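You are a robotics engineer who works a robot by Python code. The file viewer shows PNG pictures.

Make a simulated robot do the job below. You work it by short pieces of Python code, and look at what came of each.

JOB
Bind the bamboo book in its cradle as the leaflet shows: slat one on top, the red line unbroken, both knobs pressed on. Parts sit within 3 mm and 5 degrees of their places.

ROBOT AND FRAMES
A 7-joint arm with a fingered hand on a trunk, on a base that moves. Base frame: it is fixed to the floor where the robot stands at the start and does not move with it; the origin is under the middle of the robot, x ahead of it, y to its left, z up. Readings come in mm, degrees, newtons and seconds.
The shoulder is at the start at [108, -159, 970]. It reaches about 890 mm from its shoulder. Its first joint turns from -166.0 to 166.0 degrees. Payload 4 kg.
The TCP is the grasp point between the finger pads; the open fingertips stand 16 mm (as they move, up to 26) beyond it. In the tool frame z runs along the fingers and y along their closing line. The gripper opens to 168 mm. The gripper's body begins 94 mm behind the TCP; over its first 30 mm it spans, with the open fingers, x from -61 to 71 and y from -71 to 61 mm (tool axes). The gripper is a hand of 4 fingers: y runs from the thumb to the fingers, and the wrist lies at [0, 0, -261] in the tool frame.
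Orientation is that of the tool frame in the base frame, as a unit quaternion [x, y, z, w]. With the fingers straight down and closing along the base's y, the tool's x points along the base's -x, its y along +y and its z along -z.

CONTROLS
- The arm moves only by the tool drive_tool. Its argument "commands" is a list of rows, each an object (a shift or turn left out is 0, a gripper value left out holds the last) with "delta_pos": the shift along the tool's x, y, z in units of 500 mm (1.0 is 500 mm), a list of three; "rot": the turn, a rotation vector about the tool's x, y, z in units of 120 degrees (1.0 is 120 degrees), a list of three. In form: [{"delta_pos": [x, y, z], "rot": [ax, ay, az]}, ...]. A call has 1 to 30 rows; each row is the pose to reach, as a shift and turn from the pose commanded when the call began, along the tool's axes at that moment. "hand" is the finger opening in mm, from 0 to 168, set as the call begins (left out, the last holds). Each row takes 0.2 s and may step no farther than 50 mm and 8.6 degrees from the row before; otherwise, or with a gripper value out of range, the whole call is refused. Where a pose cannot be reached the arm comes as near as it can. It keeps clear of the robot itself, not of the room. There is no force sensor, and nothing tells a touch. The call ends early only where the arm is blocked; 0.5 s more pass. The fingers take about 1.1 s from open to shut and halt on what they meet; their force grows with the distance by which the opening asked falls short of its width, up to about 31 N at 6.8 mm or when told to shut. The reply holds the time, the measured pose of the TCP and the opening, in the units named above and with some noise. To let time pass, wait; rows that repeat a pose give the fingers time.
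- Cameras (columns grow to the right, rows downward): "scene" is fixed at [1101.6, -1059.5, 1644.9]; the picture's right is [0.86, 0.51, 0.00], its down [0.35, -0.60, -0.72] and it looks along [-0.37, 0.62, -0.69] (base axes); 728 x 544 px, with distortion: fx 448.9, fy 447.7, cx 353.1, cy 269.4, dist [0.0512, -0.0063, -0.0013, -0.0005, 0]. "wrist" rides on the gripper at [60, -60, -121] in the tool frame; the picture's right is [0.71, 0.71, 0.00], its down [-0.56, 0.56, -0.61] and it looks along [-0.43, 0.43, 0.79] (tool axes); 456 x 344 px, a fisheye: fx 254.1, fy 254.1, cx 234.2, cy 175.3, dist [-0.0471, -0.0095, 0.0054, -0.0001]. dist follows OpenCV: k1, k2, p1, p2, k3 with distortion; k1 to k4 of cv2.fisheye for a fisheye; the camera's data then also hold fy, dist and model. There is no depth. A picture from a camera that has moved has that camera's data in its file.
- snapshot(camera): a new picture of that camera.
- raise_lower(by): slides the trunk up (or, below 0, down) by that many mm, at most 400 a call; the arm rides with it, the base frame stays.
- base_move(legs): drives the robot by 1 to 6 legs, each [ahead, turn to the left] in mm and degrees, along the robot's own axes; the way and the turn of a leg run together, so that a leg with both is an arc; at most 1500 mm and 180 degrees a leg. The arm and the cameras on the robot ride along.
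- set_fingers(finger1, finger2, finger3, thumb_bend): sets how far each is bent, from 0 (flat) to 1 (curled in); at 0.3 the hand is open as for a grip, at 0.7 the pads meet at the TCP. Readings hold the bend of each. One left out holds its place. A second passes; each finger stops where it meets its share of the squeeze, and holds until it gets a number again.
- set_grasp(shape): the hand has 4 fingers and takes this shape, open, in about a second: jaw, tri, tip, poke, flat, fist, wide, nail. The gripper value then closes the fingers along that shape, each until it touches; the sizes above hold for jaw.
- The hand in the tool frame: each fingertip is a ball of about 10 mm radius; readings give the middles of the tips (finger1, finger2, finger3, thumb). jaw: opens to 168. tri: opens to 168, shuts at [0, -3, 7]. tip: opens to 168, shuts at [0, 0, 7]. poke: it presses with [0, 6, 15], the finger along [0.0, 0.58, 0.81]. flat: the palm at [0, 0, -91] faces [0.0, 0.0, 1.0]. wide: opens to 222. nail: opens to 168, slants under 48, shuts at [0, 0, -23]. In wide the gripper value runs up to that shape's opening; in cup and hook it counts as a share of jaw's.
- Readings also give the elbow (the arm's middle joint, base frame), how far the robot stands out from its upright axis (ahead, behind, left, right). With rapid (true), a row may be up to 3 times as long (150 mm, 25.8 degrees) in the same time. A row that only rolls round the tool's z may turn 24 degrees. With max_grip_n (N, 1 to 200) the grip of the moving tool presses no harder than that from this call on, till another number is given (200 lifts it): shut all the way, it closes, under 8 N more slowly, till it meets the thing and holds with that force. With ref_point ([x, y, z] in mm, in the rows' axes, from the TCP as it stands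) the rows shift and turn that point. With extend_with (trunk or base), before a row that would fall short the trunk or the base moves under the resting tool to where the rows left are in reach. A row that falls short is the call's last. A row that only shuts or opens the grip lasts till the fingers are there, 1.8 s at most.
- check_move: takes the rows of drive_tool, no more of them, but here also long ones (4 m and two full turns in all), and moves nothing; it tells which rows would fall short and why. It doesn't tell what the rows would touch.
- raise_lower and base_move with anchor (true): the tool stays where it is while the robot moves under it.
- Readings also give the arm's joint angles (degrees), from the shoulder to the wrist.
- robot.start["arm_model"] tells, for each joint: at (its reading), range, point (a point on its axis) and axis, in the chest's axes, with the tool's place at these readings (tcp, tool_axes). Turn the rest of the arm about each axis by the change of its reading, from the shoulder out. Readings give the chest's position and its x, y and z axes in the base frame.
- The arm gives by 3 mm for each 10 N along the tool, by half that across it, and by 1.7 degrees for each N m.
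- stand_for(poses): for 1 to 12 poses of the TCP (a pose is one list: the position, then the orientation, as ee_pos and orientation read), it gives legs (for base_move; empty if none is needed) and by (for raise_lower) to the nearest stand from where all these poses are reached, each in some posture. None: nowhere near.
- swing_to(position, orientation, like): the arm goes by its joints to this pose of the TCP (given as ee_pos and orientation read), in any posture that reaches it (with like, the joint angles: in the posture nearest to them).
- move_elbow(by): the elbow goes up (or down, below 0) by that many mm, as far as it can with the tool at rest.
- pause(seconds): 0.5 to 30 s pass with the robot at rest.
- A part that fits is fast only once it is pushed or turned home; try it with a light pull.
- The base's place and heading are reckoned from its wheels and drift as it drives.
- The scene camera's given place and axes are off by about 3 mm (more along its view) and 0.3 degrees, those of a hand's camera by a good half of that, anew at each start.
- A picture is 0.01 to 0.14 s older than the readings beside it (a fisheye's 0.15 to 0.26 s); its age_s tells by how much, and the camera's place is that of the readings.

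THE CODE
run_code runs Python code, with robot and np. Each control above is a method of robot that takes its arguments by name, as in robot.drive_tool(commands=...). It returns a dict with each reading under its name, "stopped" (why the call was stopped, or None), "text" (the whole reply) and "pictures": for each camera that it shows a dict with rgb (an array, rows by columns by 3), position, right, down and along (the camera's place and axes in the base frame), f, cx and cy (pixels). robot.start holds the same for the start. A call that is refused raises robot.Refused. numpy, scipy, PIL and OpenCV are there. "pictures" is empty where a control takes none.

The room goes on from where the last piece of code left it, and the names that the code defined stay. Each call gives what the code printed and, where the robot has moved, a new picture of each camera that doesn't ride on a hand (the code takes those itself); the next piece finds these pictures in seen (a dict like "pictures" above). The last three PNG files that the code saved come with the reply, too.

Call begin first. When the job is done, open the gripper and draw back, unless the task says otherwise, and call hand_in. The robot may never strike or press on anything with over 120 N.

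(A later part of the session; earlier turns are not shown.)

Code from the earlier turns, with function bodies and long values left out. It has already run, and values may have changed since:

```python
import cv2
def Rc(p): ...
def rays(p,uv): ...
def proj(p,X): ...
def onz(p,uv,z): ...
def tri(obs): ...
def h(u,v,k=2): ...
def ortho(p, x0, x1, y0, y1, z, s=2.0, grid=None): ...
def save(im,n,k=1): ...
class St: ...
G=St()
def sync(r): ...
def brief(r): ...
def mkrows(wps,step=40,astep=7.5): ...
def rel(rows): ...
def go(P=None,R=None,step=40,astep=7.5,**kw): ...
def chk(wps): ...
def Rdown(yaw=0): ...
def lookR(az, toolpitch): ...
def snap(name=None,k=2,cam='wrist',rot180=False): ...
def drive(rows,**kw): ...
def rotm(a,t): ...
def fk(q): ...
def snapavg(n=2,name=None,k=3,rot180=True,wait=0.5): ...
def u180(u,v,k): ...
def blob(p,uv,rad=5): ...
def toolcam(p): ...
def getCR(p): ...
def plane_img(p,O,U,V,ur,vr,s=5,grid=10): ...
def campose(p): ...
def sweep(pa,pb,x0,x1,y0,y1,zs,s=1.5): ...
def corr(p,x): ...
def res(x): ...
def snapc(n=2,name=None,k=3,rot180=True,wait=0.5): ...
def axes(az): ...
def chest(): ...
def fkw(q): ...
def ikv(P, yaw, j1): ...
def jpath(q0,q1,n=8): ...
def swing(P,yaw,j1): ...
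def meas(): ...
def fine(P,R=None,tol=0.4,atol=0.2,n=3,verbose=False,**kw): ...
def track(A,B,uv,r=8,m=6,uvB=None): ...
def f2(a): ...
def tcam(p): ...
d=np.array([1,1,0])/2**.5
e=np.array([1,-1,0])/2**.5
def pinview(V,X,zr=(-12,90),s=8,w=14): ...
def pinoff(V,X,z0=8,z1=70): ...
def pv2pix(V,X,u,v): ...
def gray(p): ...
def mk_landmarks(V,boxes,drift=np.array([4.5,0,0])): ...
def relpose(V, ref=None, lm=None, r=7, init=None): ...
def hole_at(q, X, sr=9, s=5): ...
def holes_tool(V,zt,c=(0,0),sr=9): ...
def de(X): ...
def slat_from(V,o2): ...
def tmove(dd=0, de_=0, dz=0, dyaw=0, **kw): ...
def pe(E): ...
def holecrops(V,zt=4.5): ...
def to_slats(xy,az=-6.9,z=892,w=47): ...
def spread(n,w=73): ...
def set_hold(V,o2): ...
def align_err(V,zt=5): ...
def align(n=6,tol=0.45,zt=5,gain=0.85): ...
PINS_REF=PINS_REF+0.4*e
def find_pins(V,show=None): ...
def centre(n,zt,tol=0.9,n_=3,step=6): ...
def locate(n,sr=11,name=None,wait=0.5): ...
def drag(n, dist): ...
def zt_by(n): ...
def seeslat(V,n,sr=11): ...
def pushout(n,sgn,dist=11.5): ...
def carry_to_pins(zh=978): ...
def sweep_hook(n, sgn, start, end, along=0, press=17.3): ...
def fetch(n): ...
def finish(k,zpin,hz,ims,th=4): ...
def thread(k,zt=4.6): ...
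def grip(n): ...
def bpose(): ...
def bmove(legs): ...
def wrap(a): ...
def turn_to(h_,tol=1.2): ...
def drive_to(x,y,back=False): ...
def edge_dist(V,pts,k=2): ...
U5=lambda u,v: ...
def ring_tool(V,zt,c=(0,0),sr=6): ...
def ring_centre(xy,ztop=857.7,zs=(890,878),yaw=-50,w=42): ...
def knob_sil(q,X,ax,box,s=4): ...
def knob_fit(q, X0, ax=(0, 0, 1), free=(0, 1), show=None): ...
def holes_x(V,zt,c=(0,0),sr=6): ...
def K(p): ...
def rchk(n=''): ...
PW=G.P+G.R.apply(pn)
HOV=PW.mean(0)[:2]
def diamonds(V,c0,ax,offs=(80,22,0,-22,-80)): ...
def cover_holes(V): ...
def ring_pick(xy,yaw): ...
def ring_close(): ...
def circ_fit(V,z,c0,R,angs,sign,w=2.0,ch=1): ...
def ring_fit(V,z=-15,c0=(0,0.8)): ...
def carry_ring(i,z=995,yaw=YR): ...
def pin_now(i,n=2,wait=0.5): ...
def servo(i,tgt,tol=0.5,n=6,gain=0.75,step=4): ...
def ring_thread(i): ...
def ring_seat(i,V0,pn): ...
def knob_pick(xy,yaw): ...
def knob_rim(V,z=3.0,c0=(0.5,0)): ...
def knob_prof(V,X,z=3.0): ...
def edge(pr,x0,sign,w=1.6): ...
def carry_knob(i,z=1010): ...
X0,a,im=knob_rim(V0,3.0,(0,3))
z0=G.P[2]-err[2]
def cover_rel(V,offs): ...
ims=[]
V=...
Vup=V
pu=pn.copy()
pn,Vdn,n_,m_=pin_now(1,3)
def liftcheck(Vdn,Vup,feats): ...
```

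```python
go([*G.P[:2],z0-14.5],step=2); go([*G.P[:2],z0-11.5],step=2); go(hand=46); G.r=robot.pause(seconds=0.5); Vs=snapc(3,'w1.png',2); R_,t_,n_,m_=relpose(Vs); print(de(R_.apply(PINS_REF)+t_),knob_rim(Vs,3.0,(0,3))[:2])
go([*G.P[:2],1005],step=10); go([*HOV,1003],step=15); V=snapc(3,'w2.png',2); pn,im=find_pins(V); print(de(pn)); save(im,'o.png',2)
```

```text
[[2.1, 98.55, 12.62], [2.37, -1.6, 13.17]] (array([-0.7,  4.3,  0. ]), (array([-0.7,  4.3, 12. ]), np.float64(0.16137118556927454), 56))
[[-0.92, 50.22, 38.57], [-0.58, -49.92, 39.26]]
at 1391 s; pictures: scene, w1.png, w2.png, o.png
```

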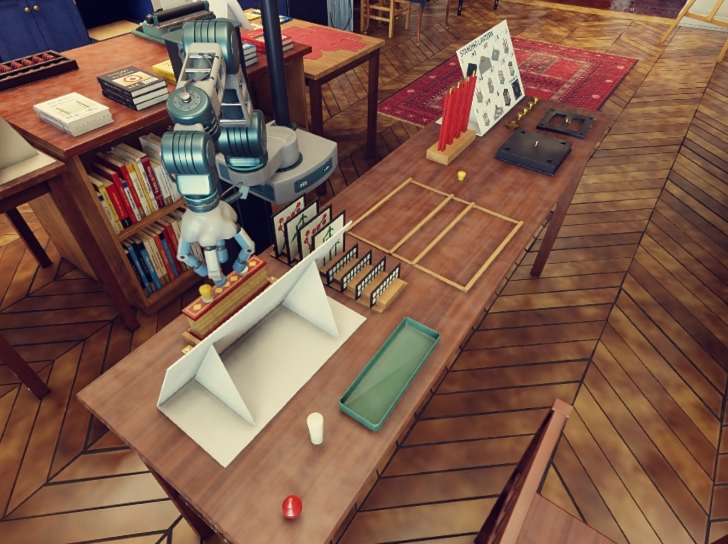

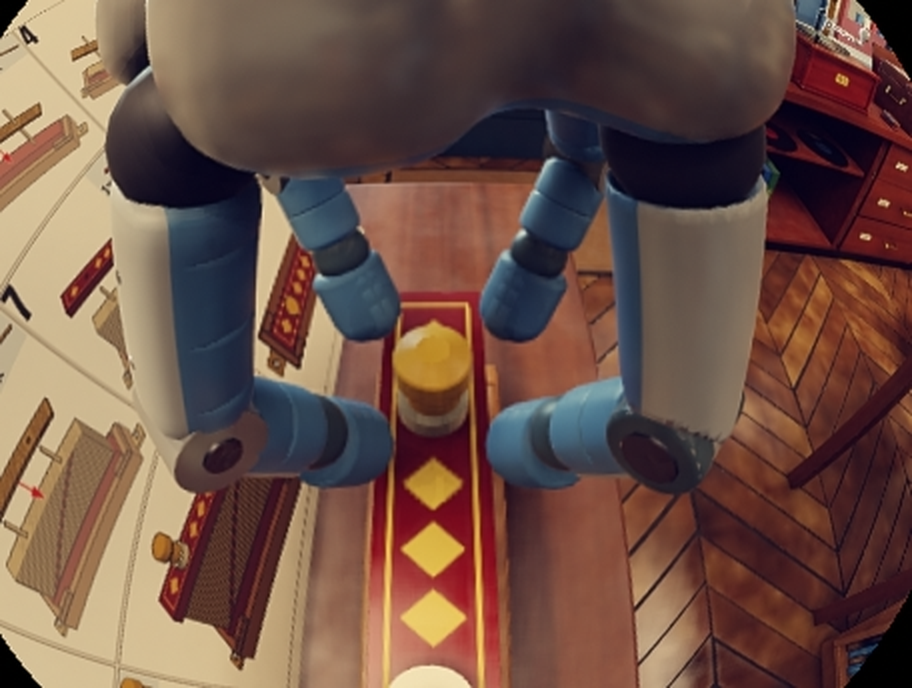

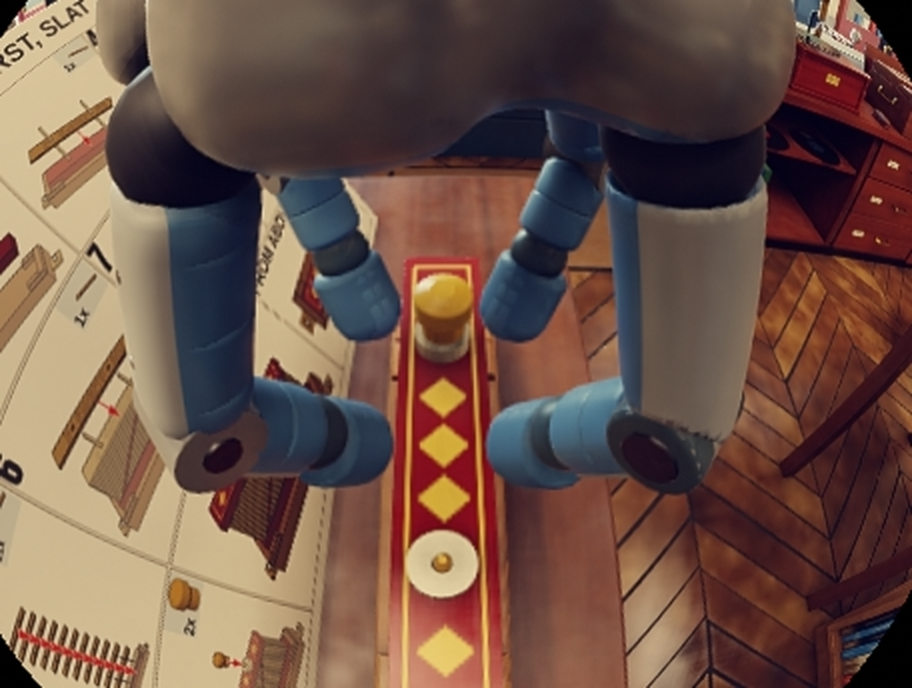

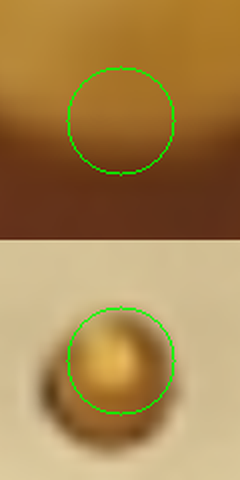

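```python
drive(mkrows([([*HOV,1025],None),([525,-560,1048],None),([537,-380,1050],Rdown(-95)),([650,-190,1040],Rdown(-50)),([750,20,990],Rdown(-30)),([784,186,950],Rdown(-25))],35,7.5),hand=44); print(G.ok,brief(G.r))
Vk=knob_pick((784,186),-25)
X,a,im0=knob_rim(Vk,3.0,(1,0)); print(de(X),a)
```

```text
True t=1396.8 pos=[782.4, 185.3, 949.1] q=[0.218, 0.976, -0.001, -0.003] w=43.4 stop=None J=[-3.1, -46.2, 34.5, 79.7, -0.4, 66.2, -21.0]
[782.9 187.1 850. ] 46.33193657110105
[783.5 187.7 850. ] 86.76329752199335 [784.7 188.1 889.9]
[784.9 188.4 850. ] 166.68799197921805 [784.5 187.5 872.2] [782.9 187.  872.6]
[[1.58, -0.16, 0.0]] (array([ 1. ,  1.2, 11.8]), np.float64(0.06436530405829366), 56)
at 1402 s; pictures: scene, w1.png, o.png
```

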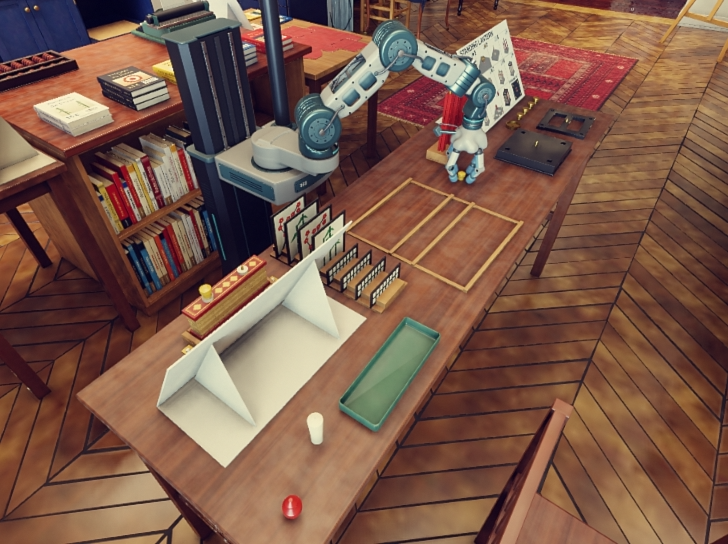

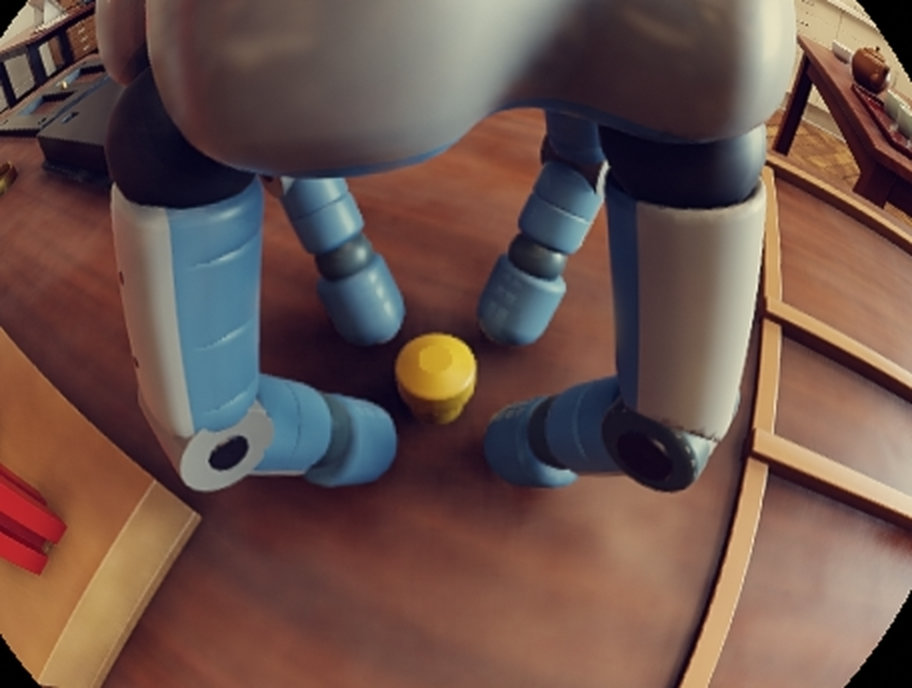

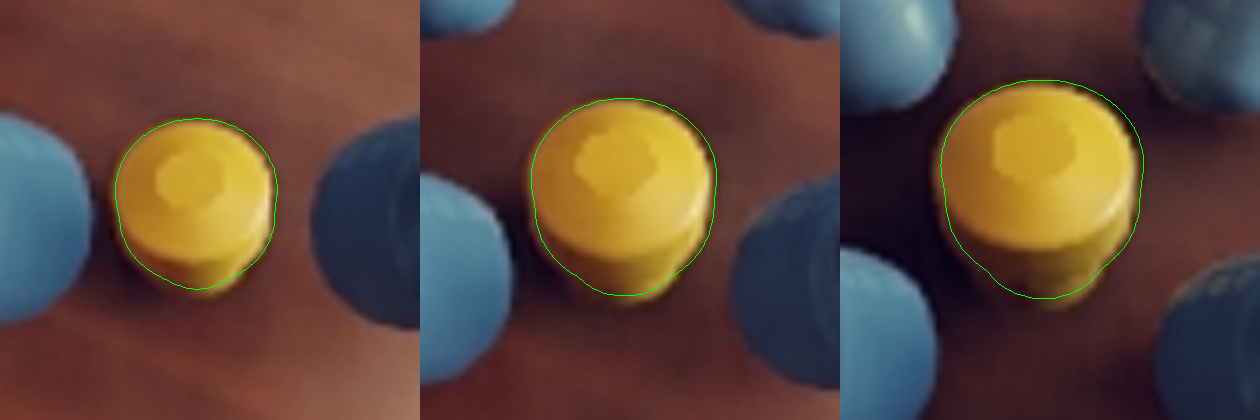

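```python
tmove(0.8,0,0); go(hand=0,max_grip_n=15); G.r=robot.pause(seconds=0.5); print(brief(G.r),G.r['fingertips'])
go(G.P+[0,0,20],step=5); Vk1=snapc(3); X1,a,im1=knob_rim(Vk1,3.0,(0,2.5)); print(de(X1),a); assert 14<G.r['width']<24 and abs(a[0][2]-11.8)<0.5
carry_knob(0); print(G.ok,brief(G.r))
V=snapc(4,'w1.png',2); R_,t_,n_,m_=relpose(V); pins=R_.apply(PINS_REF)+t_; print(de(pins),n_,m_,np.degrees(R_.as_rotvec()))
pn,im=find_pins(V); X,a,im2=knob_rim(V,3.0,X1[:2]); print(de(X),a); save(np.hstack([im0,im1,cv2.resize(im,(252,504)),im2]),'o.png')
```

```text
t=1404.2 pos=[782.3, 189.1, 872.5] q=[0.218, 0.976, 0.001, -0.002] w=16.0 stop=None J=[-2.7, -47.0, 41.9, 83.2, -0.3, 55.0, -20.8] [[19.0, 0.2, 5.8], [0.0, 20.1, 7.1], [-18.7, 0.2, 6.1], [-0.3, -16.0, 6.9]]
[[2.14, -2.17, 0.0]] (array([-0. ,  3. , 11.6]), np.float64(0.20692527331543964), 53)
True t=1414.9 pos=[530.3, -569.3, 1009.5] q=[0.942, 0.336, 0.0, 0.001] w=16.8 stop=None J=[70.8, -22.1, 8.9, 104.4, 0.1, 66.6, -4.0]
[[1.31, 0.38, 46.9], [1.76, -99.77, 47.34]] 72 0.07911904184388235 [ 0.2  0.1 -0.2]
[[2.24, -2.65, 0.0]] (array([-0.3,  3.5, 11.6]), np.float64(0.1793298199694675), 53)
at 1415 s; pictures: scene, w1.png, o.png
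```

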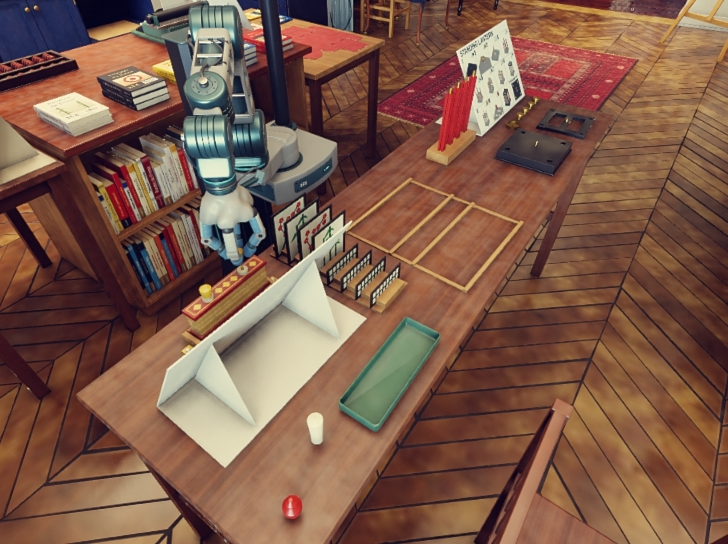

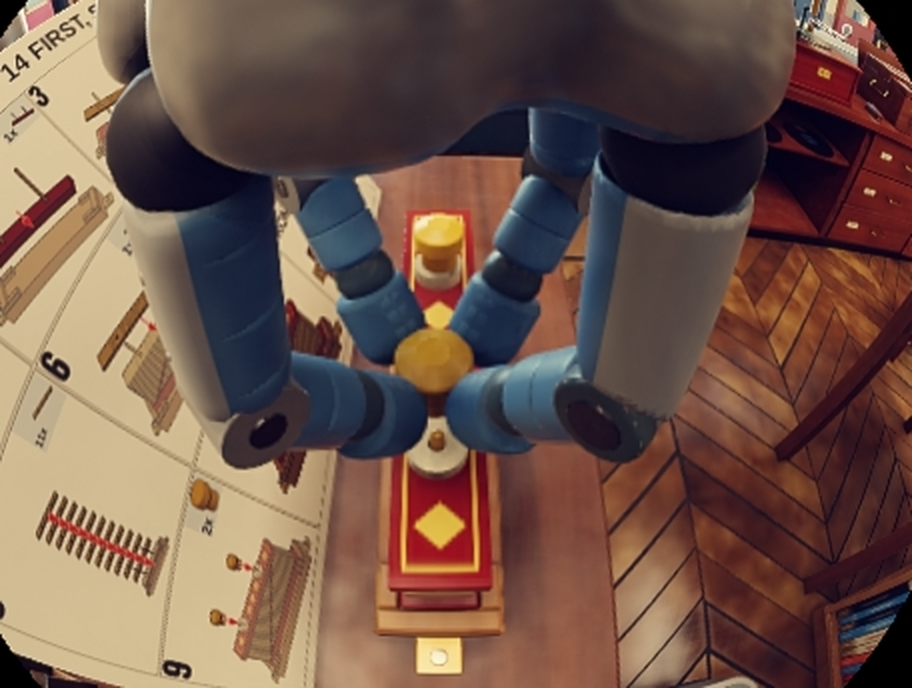

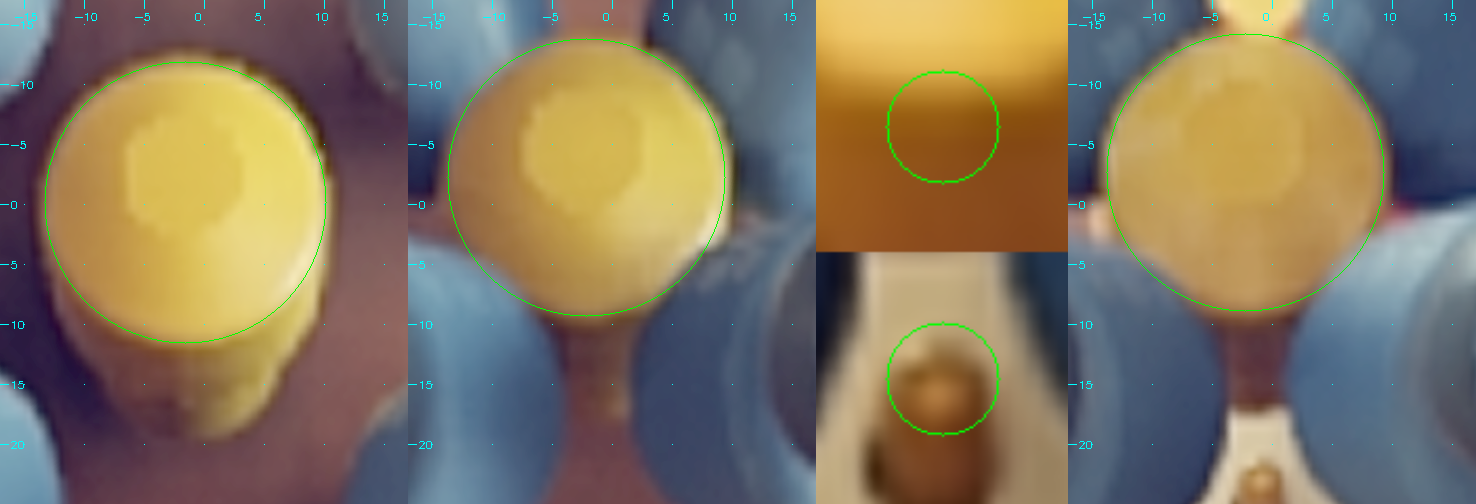

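```python
KT=d*1.9+e*-1.9
err,V=servo(0,[KT[0],KT[1],33],1.0,3)
err,V0=servo(0,[KT[0],KT[1],24.5],0.5,7); assert np.hypot(*err[:2])<1.0
X0,a,im=knob_rim(V0,3.0,(0,3)); print(de(X0)); ims=[im]
z0=G.P[2]-err[2]
for dz in (4.5,7,9.5,11.5,13.5,15.5,17.5,19.5):
    go([*G.P[:2],z0-dz],step=2); pn,V,n_,m_=pin_now(0,2); X,a,im=knob_rim(V,3.0,(0,3)); ims.append(im); lag=pn[2]-(24.5-dz); print(' down',dz,'pin',de(pn),'lag',f2(lag),n_,'rim',de(X),f2(V['ee'][0]-G.P))
    if (lag>2.5 and pn[2]>15.5) or lag>7.5 or np.abs(X-X0).max()>1.8: print('resists'); break
save(np.hstack(ims),'o.png',0.42); save(V['rgb'][::-1,::-1].copy(),'w1.png',2)
```

```text
pin-target [1.15, -1.9, 14.01] 72 0.08
  pin-target [0.0, -1.17, -0.13] 74 0.12
  pin-target [-0.03, -1.19, -0.18] 74 0.13
  pin-target [-0.0, -1.17, 8.34] 74 0.12
  pin-target [-0.26, 0.24, -0.31] 74 0.11
[[2.19, -2.74, 0.0]]
 down 4.5 pin [[1.43, -2.16, 20.53]] lag 0.53 74 rim [[2.22, -2.74, 0.0]] [-0.75, -0.96, 0.44]
 down 7 pin [[1.09, -2.27, 18.4]] lag 0.9 73 rim [[2.17, -2.79, 0.0]] [-0.75, -0.76, 0.14]
 down 9.5 pin [[1.1, -2.2, 15.74]] lag 0.74 72 rim [[2.21, -2.81, 0.0]] [-0.45, -1.76, -0.36]
 down 11.5 pin [[1.52, -2.19, 14.37]] lag 1.37 73 rim [[2.11, -2.93, 0.0]] [-0.75, -1.36, 0.94]
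 down 13.5 pin [[1.57, -2.22, 14.2]] lag 3.2 73 rim [[2.15, -3.04, 0.0]] [-0.75, -1.36, 2.74]
 down 15.5 pin [[1.43, -2.29, 13.9]] lag 4.9 73 rim [[2.08, -3.3, 0.0]] [-0.65, -1.26, 4.44]
 down 17.5 pin [[1.45, -2.28, 13.67]] lag 6.67 73 rim [[2.09, -3.46, 0.0]] [-1.15, -0.26, 6.84]
 down 19.5 pin [[1.5, -2.17, 13.12]] lag 8.12 73 rim [[2.34, -3.85, 0.0]] [-1.25, -0.36, 8.34]
resists
at 1432 s; pictures: scene, o.png, w1.png
```

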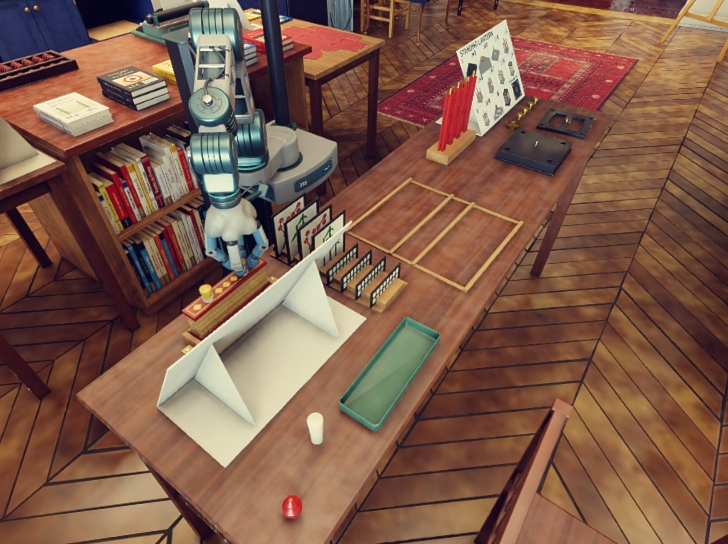

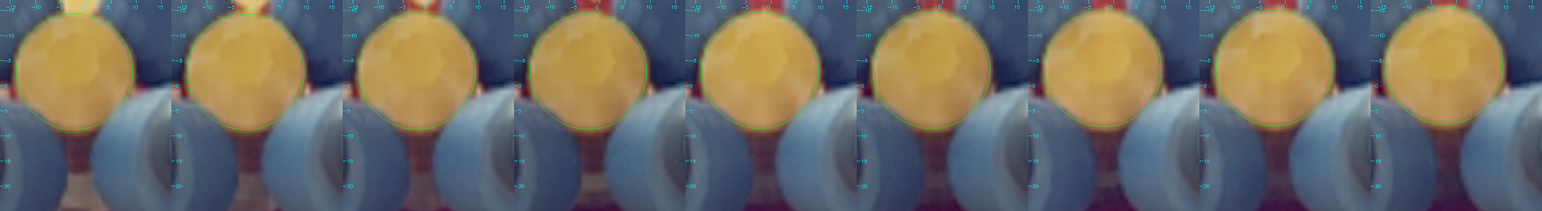

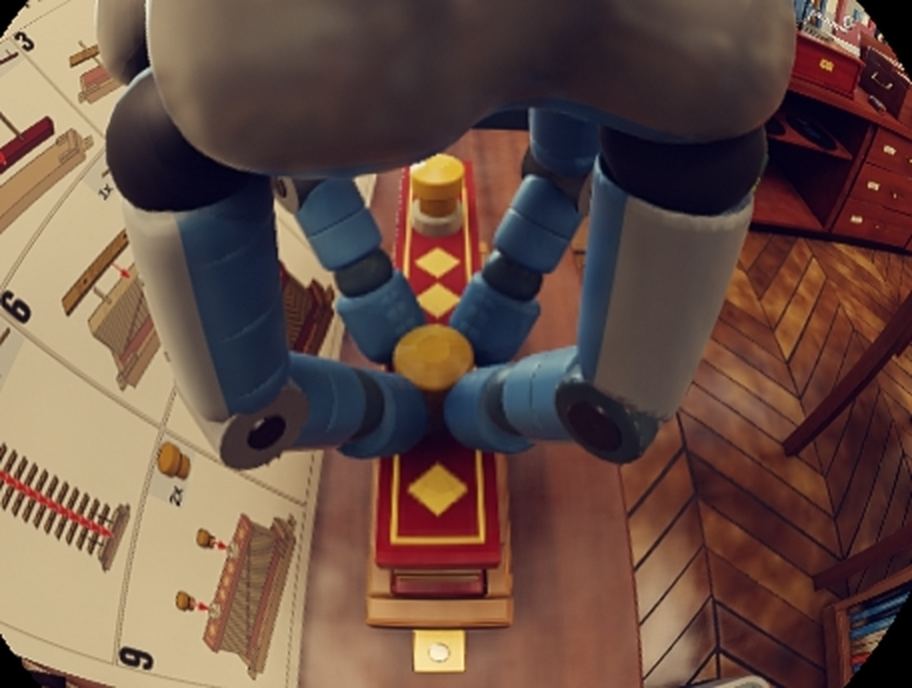

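```python
go([*G.P[:2],z0-12],step=2); pd_,Vdn,n_,m_=pin_now(0,3); print(de(pd_),de(knob_rim(Vdn,3.0,(0,3))[0]))
go([*G.P[:2],z0-7.8],step=1.5); pu,Vup,n_,m_=pin_now(0,3); print(de(pu),de(knob_rim(Vup,3.0,(0,3))[0]))
liftcheck(Vdn,Vup,[(437,264),(437,300),(438,490),(437,228)])
go([*G.P[:2],z0-14.5],step=1.5); pn,V,n_,m_=pin_now(0,2); print(de(pn))
save(np.hstack([cv2.resize(Vx['rgb'][::-1,::-1][60:344,170:270],None,fx=3,fy=3,interpolation=cv2.INTER_CUBIC) for Vx in (Vdn,Vup,V)]),'o.png')
```

```text
[[1.61, -2.17, 13.76]] [[2.33, -3.37, 0.0]]
[[1.61, -1.68, 15.22]] [[2.27, -3.16, 0.0]]
(437, 264) seen shift [0.08, -0.75] if left behind [0.05, -1.51]
(437, 300) seen shift [0.03, -0.44] if left behind [0.04, -1.58]
(438, 490) seen shift [0.04, -0.17] if left behind [-0.0, -1.47]
(437, 228) seen shift [-0.17, -0.78] if left behind [0.05, -1.4]
[[2.02, -2.36, 13.72]]
at 1436 s; pictures: scene, o.png
```

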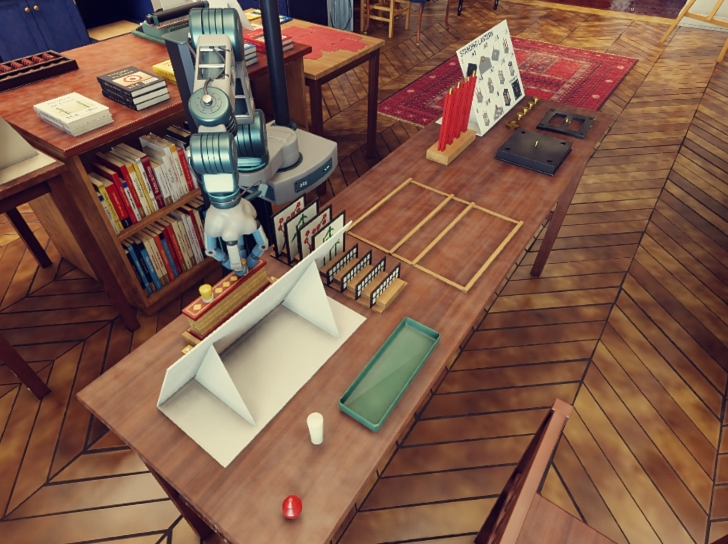

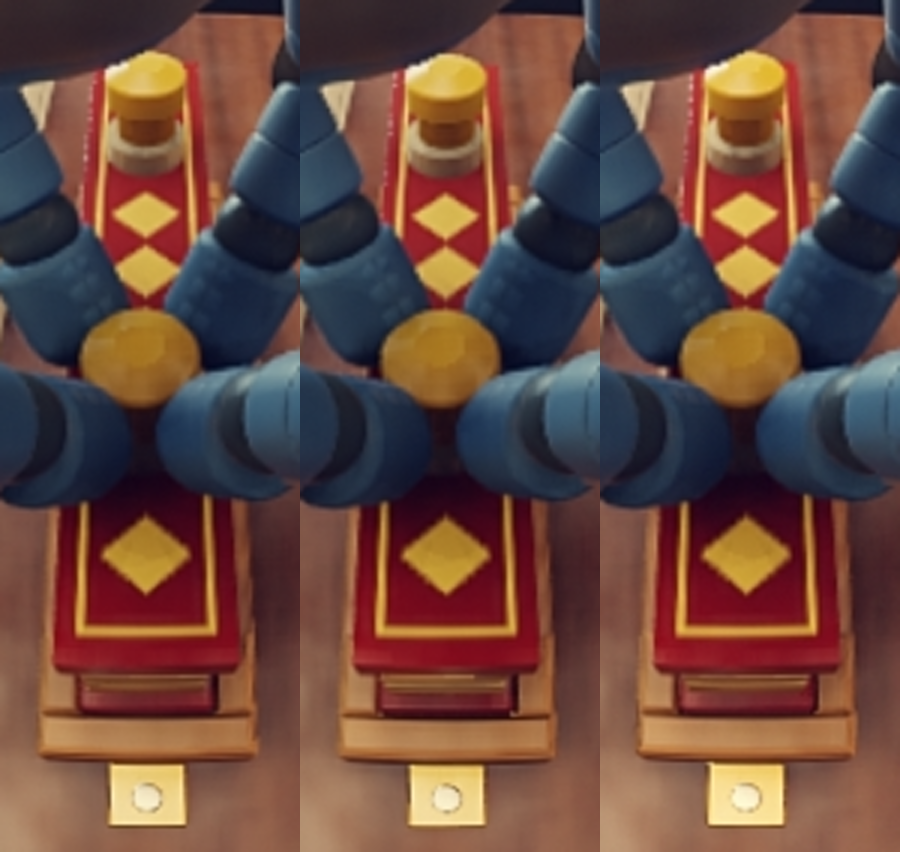

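```python
go([*G.P[:2],z0-12],step=2); pd_,Vdn,n_,m_=pin_now(0,3); print(de(pd_),de(knob_rim(Vdn,3.0,(0,3))[0]))
go([*G.P[:2],z0-6],step=1.5); pu,Vup,n_,m_=pin_now(0,3); print(de(pu),de(knob_rim(Vup,3.0,(0,3))[0]))
liftcheck(Vdn,Vup,[(437,264),(437,300),(438,490),(437,228)])
go([*G.P[:2],z0-14.5],step=1.5); pn,V,n_,m_=pin_now(0,2); print(de(pn),de(knob_rim(V,3.0,(0,3))[0]))
save(np.hstack([cv2.resize(Vx['rgb'][::-1,::-1][60:344,170:270],None,fx=3,fy=3,interpolation=cv2.INTER_CUBIC) for Vx in (Vdn,Vup,V)]),'o.png')
```

```text
[[1.83, -2.34, 13.85]] [[2.27, -3.28, 0.0]]
[[0.94, -1.94, 16.48]] [[2.33, -3.14, 0.0]]
(437, 264) seen shift [-0.14, -0.68] if left behind [-1.04, -2.47]
(437, 300) seen shift [-0.15, -0.37] if left behind [-1.12, -2.51]
(438, 490) seen shift [0.01, -0.06] if left behind [-1.42, -1.96]
(437, 228) seen shift [0.68, -0.41] if left behind [-0.96, -2.38]
[[1.24, -2.46, 13.58]] [[2.33, -3.57, 0.0]]
at 1441 s; pictures: scene, o.png
```

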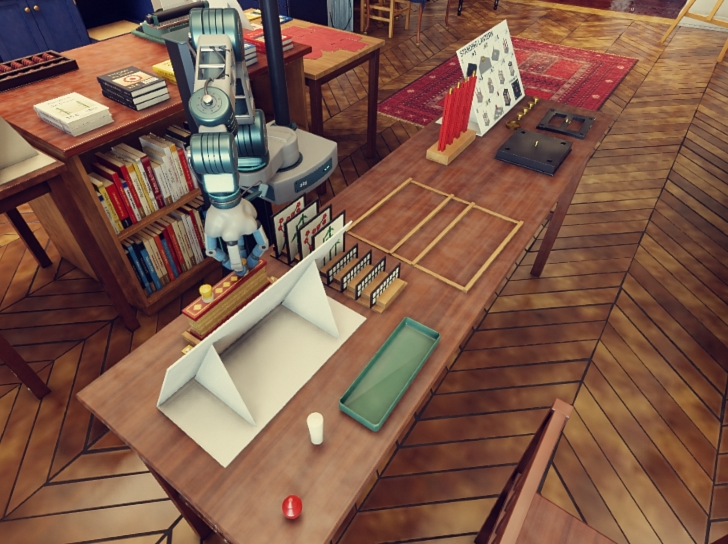

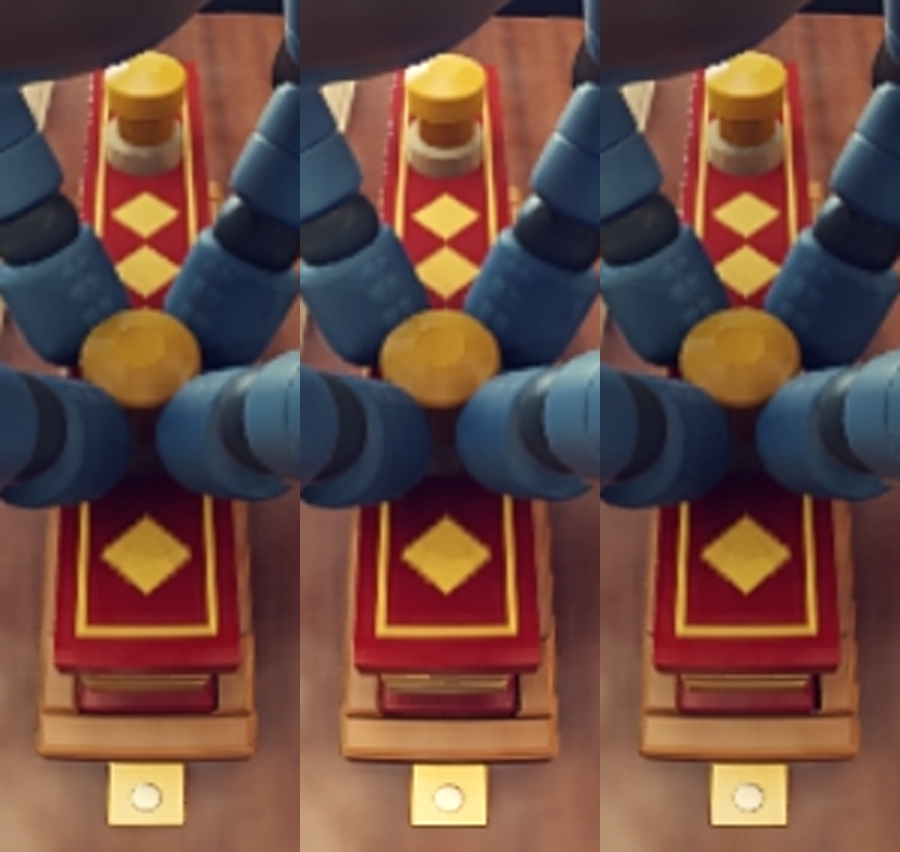

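```python
go([*G.P[:2],z0-11.5],step=2); pn,V,n_,m_=pin_now(0,2); print(de(pn))
for k in range(3):
    dd=pn@d-1.85
    if abs(dd)<0.3: break
    tmove(dd*0.8,0,0); pn,V,n_,m_=pin_now(0,2); print(de(pn))
go([*G.P[:2],z0-14],step=2); pn,V,n_,m_=pin_now(0,2); print(de(pn))
go([*G.P[:2],z0-12],step=2); go(hand=50); G.r=robot.pause(seconds=0.5); Vs=snapc(3,'w1.png',2); R_,t_,n_,m_=relpose(Vs); print(de(R_.apply(PINS_REF)+t_),de(knob_rim(Vs,3.0,(0,3))[0]))
go([*G.P[:2],1012],step=10); go([*HOV,1012],step=15,hand=110,max_grip_n=30); V=snapc(4,'w2.png',2); print(f2(cover_rel(V,(80,22,0,-22)).ravel()))
```

```text
[[1.29, -2.41, 13.84]]
[[1.3, -2.41, 13.84]]
[[1.86, -2.43, 13.95]]
[[1.47, -2.4, 13.69]]
[[1.74, -2.21, 12.02], [2.19, -102.36, 12.48]] [[2.55, -4.28, 0.0]]
[0.22, 0.49, 0.42, 1.27, 0.54, 0.73, 0.71, 1.02]
at 1450 s; pictures: scene, w1.png, w2.png
```

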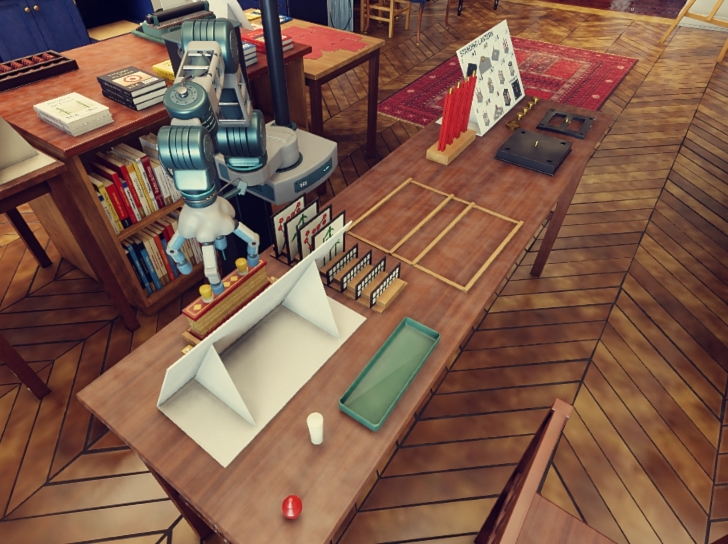

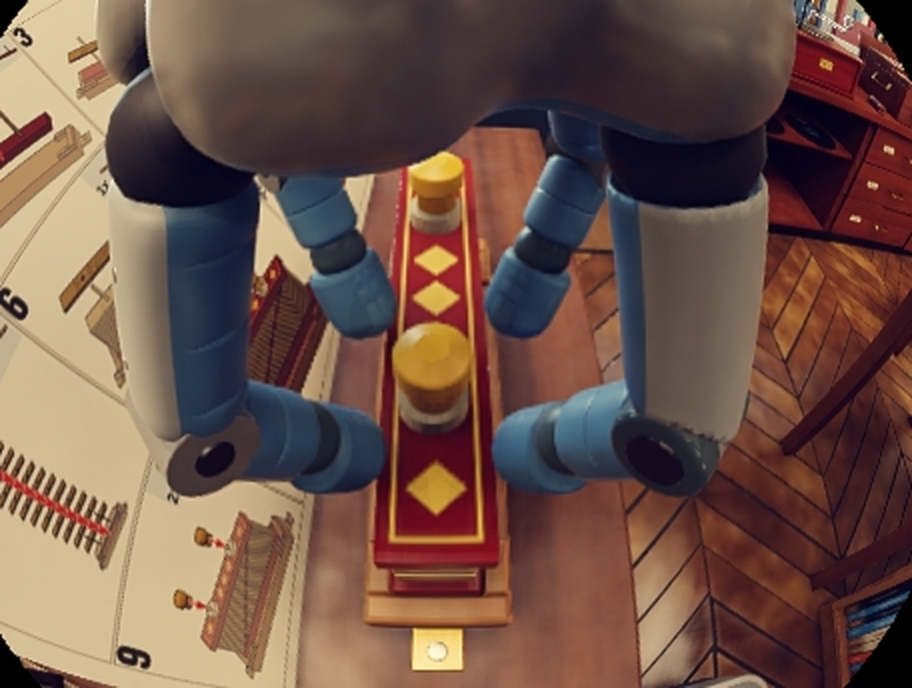

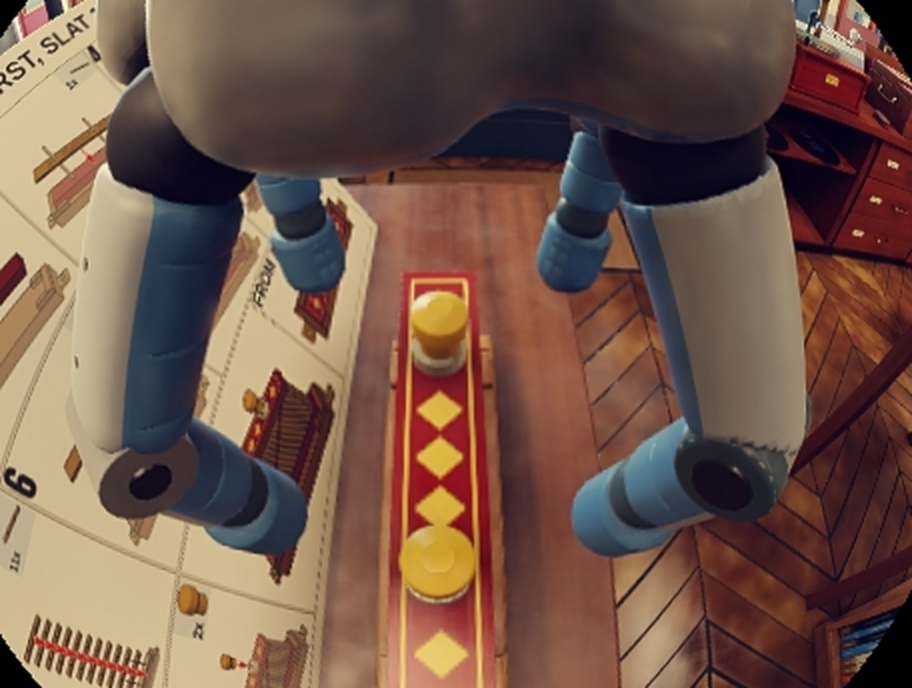

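```python
drive(mkrows([([*HOV,1030],None),([440,-612,1030],Rdown(-90)),([415,-610,1010],Rdown(-51)),([405,-609,915],None)],22,7)); print(G.ok,brief(G.r))
V=snapc(5,'w1.png',2)
ax=(PW[1]-PW[0]); ax[2]=0; ax/=np.linalg.norm(ax); nrm=np.array([ax[1],-ax[0],0]); nrm*=-np.sign(nrm[0])
C=np.array([*HOV,850])+nrm*16
im=plane_img(V,C,ax,[0,0,-1],(-135,135),(-145,5),4,None); save(np.clip(255*(im/255.)**0.75,0,255).astype(np.uint8),'o.png')
```

```text
True t=1454.8 pos=[404.1, -607.7, 914.7] q=[0.431, 0.903, 0.0, -0.001] w=110.0 stop=None J=[95.0, -35.3, 18.7, 112.0, 0.0, 49.3, -104.8]
at 1455 s; pictures: scene, w1.png, o.png
```

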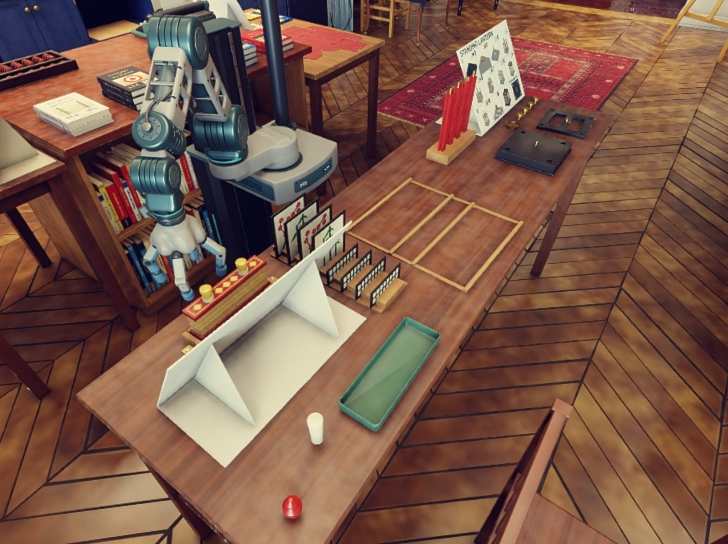

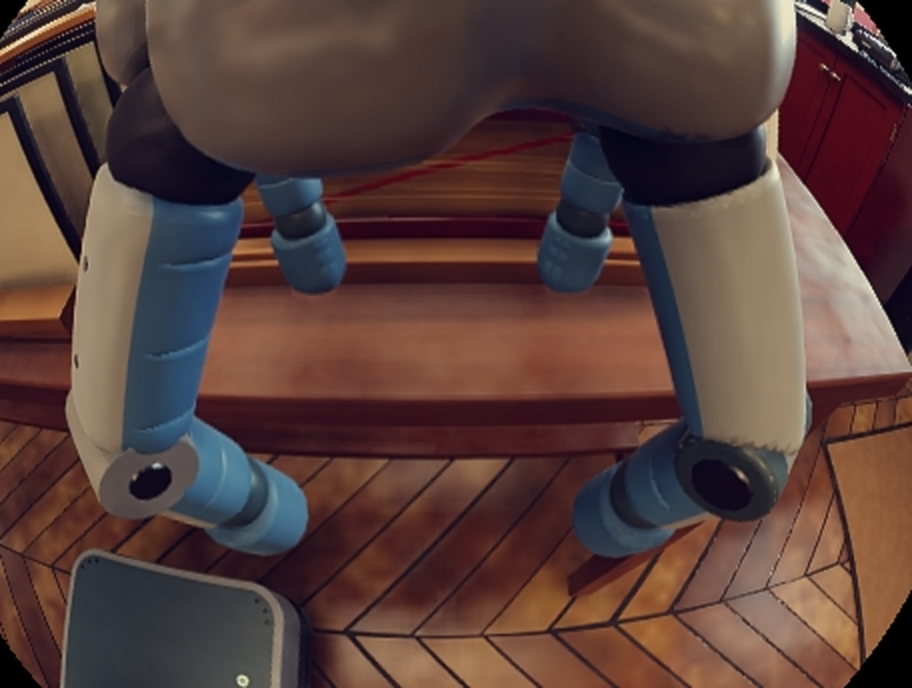

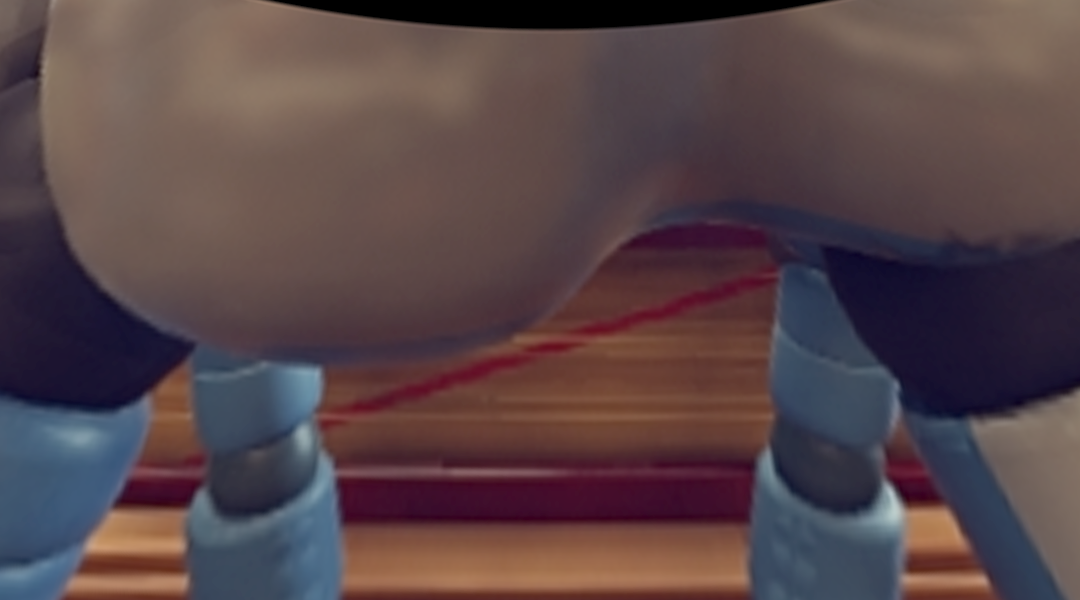

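```python
print(chk([([385,-607,950],lookR(-6,28))]))
go([385,-607,950],lookR(-6,28),step=15,astep=5,hand=160); print(G.ok,brief(G.r))
V=snapc(5,'w1.png',2)
im=plane_img(V,C,ax,[0,0,-1],(-135,135),(-145,5),4,None); save(np.clip(255*(im/255.)**0.75,0,255).astype(np.uint8),'o.png')
```

```text
every row is in reach
fingertips at the last pose, as now bent (base frame): [[353.0, -558.0, 922.0], [432.0, -567.0, 965.0], [422.0, -657.0, 966.0], [342.0, -649.0, 922.0]]
True t=1456.9 pos=[384.7, -607.7, 951.6] q=[0.417, 0.876, 0.08, 0.229] w=160.9 stop=None J=[110.2, -26.9, 15.3, 118.1, -35.8, 37.1, -104.0]
at 1457 s; pictures: scene, w1.png, o.png
```

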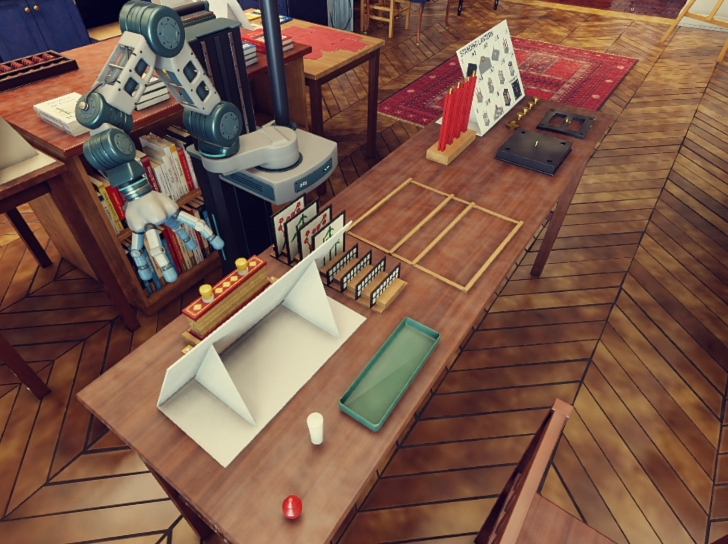

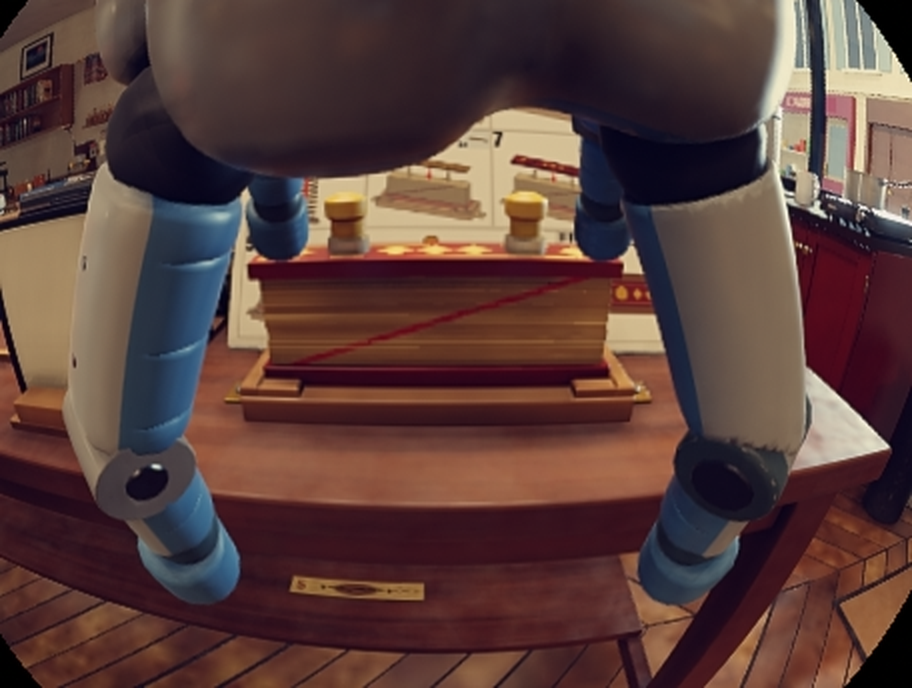

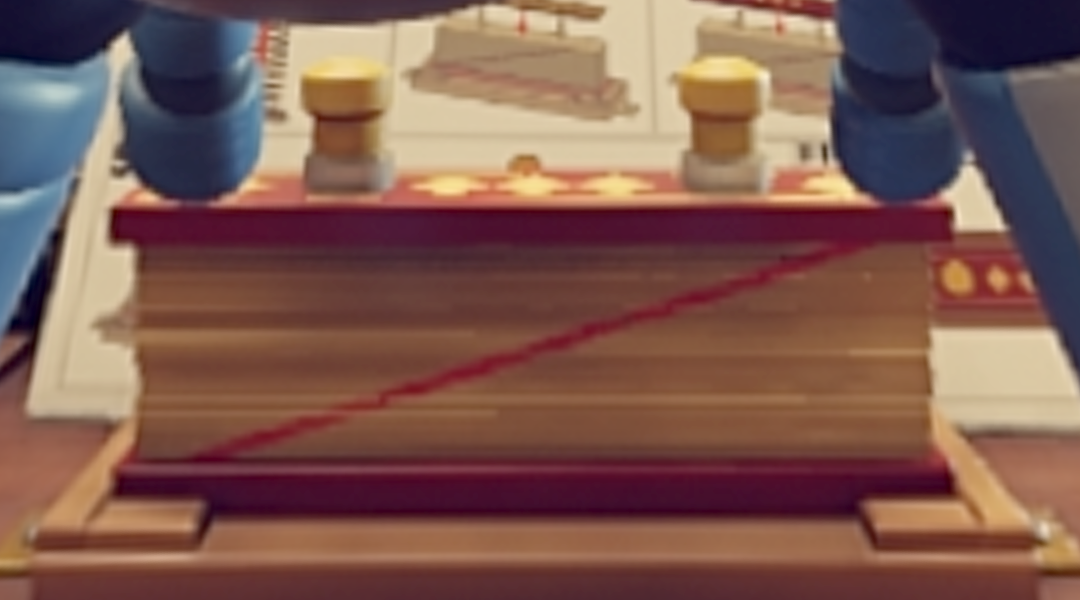

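```python
a=V['rgb'][::-1,::-1][270:320,130:230]; save(np.clip(255*(cv2.resize(a,None,fx=10,fy=10,interpolation=cv2.INTER_CUBIC)/255.)**0.7,0,255).astype(np.uint8),'o.png')
Va=V
go([385,-560,950],step=15); Vb=snapc(3,'w1.png',2)
```

```text
at 1459 s; pictures: scene, o.png, w1.png
```

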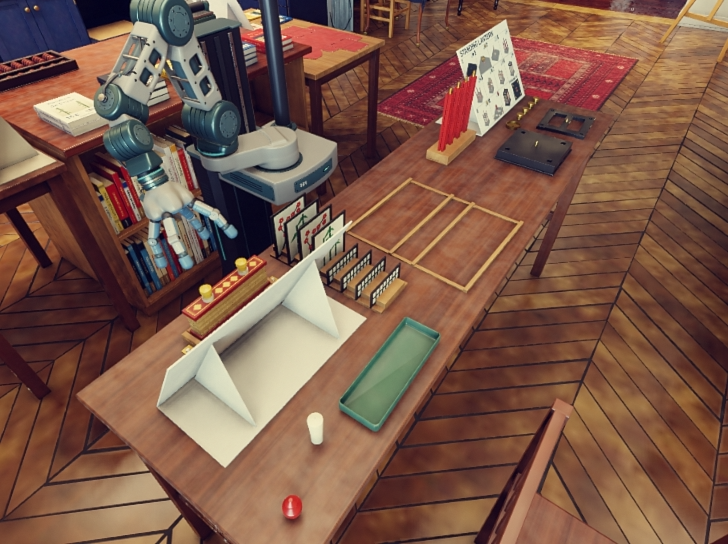

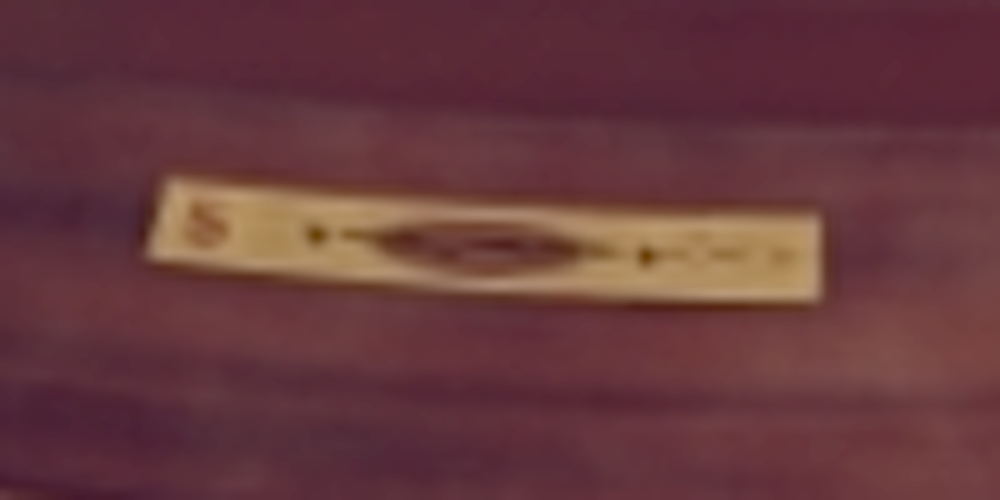

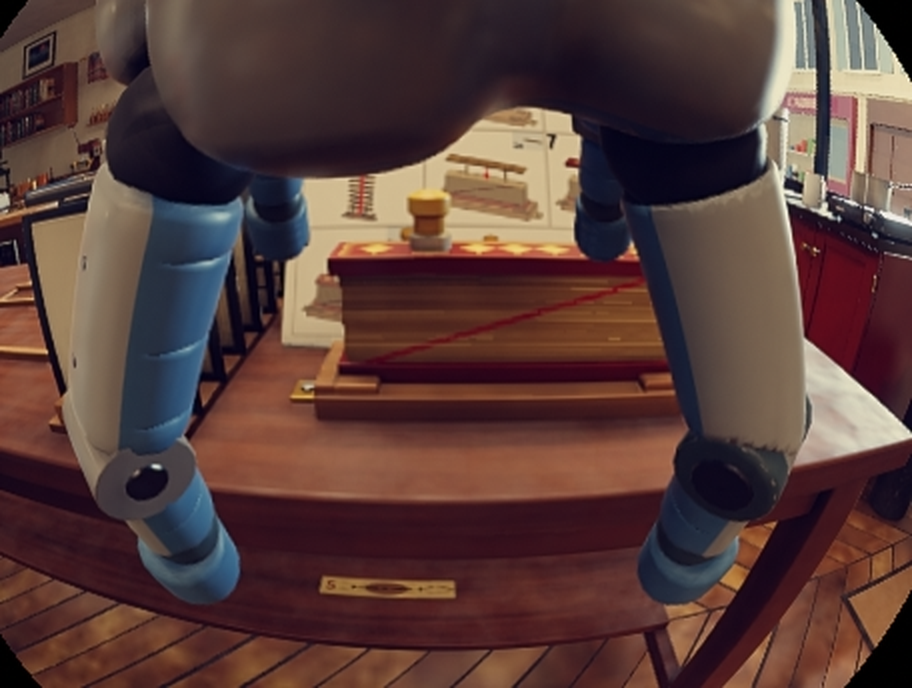

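```python
X1,r1=tri([(Va,u180(293,585,2)),(Vb,u180(322,586,2))]); X2,r2=tri([(Va,u180(424,591,2)),(Vb,u180(455,589,2))]); print(X1,X2,np.linalg.norm(X1-X2))
im=plane_img(Va,C+nrm*3,ax,[0,0,-1],(-30,30),(-110,-10),10,None).astype(float); pr=(im[...,1]/im[...,0]).mean(1); zs=850+110-np.arange(len(pr))/10
m=pr>(np.median(pr[(zs>885)&(zs<930)])+np.median(pr[(zs>938)&(zs<942)]))/2; sel=zs[m&(zs<940)&(zs>876)]; print('slats from',sel.min(),'to',sel.max())
go([370,-560,1045],Rdown(-51),step=20,astep=6,hand=120); print(G.ok,brief(G.r)); G.r=robot.pause(seconds=3)
S=snap(cam='scene'); A=robot.start['pictures']['scene']['rgb']
save(np.hstack([cv2.resize(I_[10:540,130:650],None,fx=1.4,fy=1.4,interpolation=cv2.INTER_CUBIC) for I_ in (A,S['rgb'])]),'o.png')
```

```text
[ 735.3 -413.3  387.1] [ 716.  -614.8  391.7] 202.44794303276896
slats from 879.2 to 934.7
True t=1460.7 pos=[370.5, -561.8, 1045.2] q=[0.431, 0.902, 0.0, -0.001] w=118.7 stop=None J=[98.4, -38.0, -2.7, 110.8, 0.1, 72.0, -105.5]
at 1464 s; pictures: scene, o.png
```

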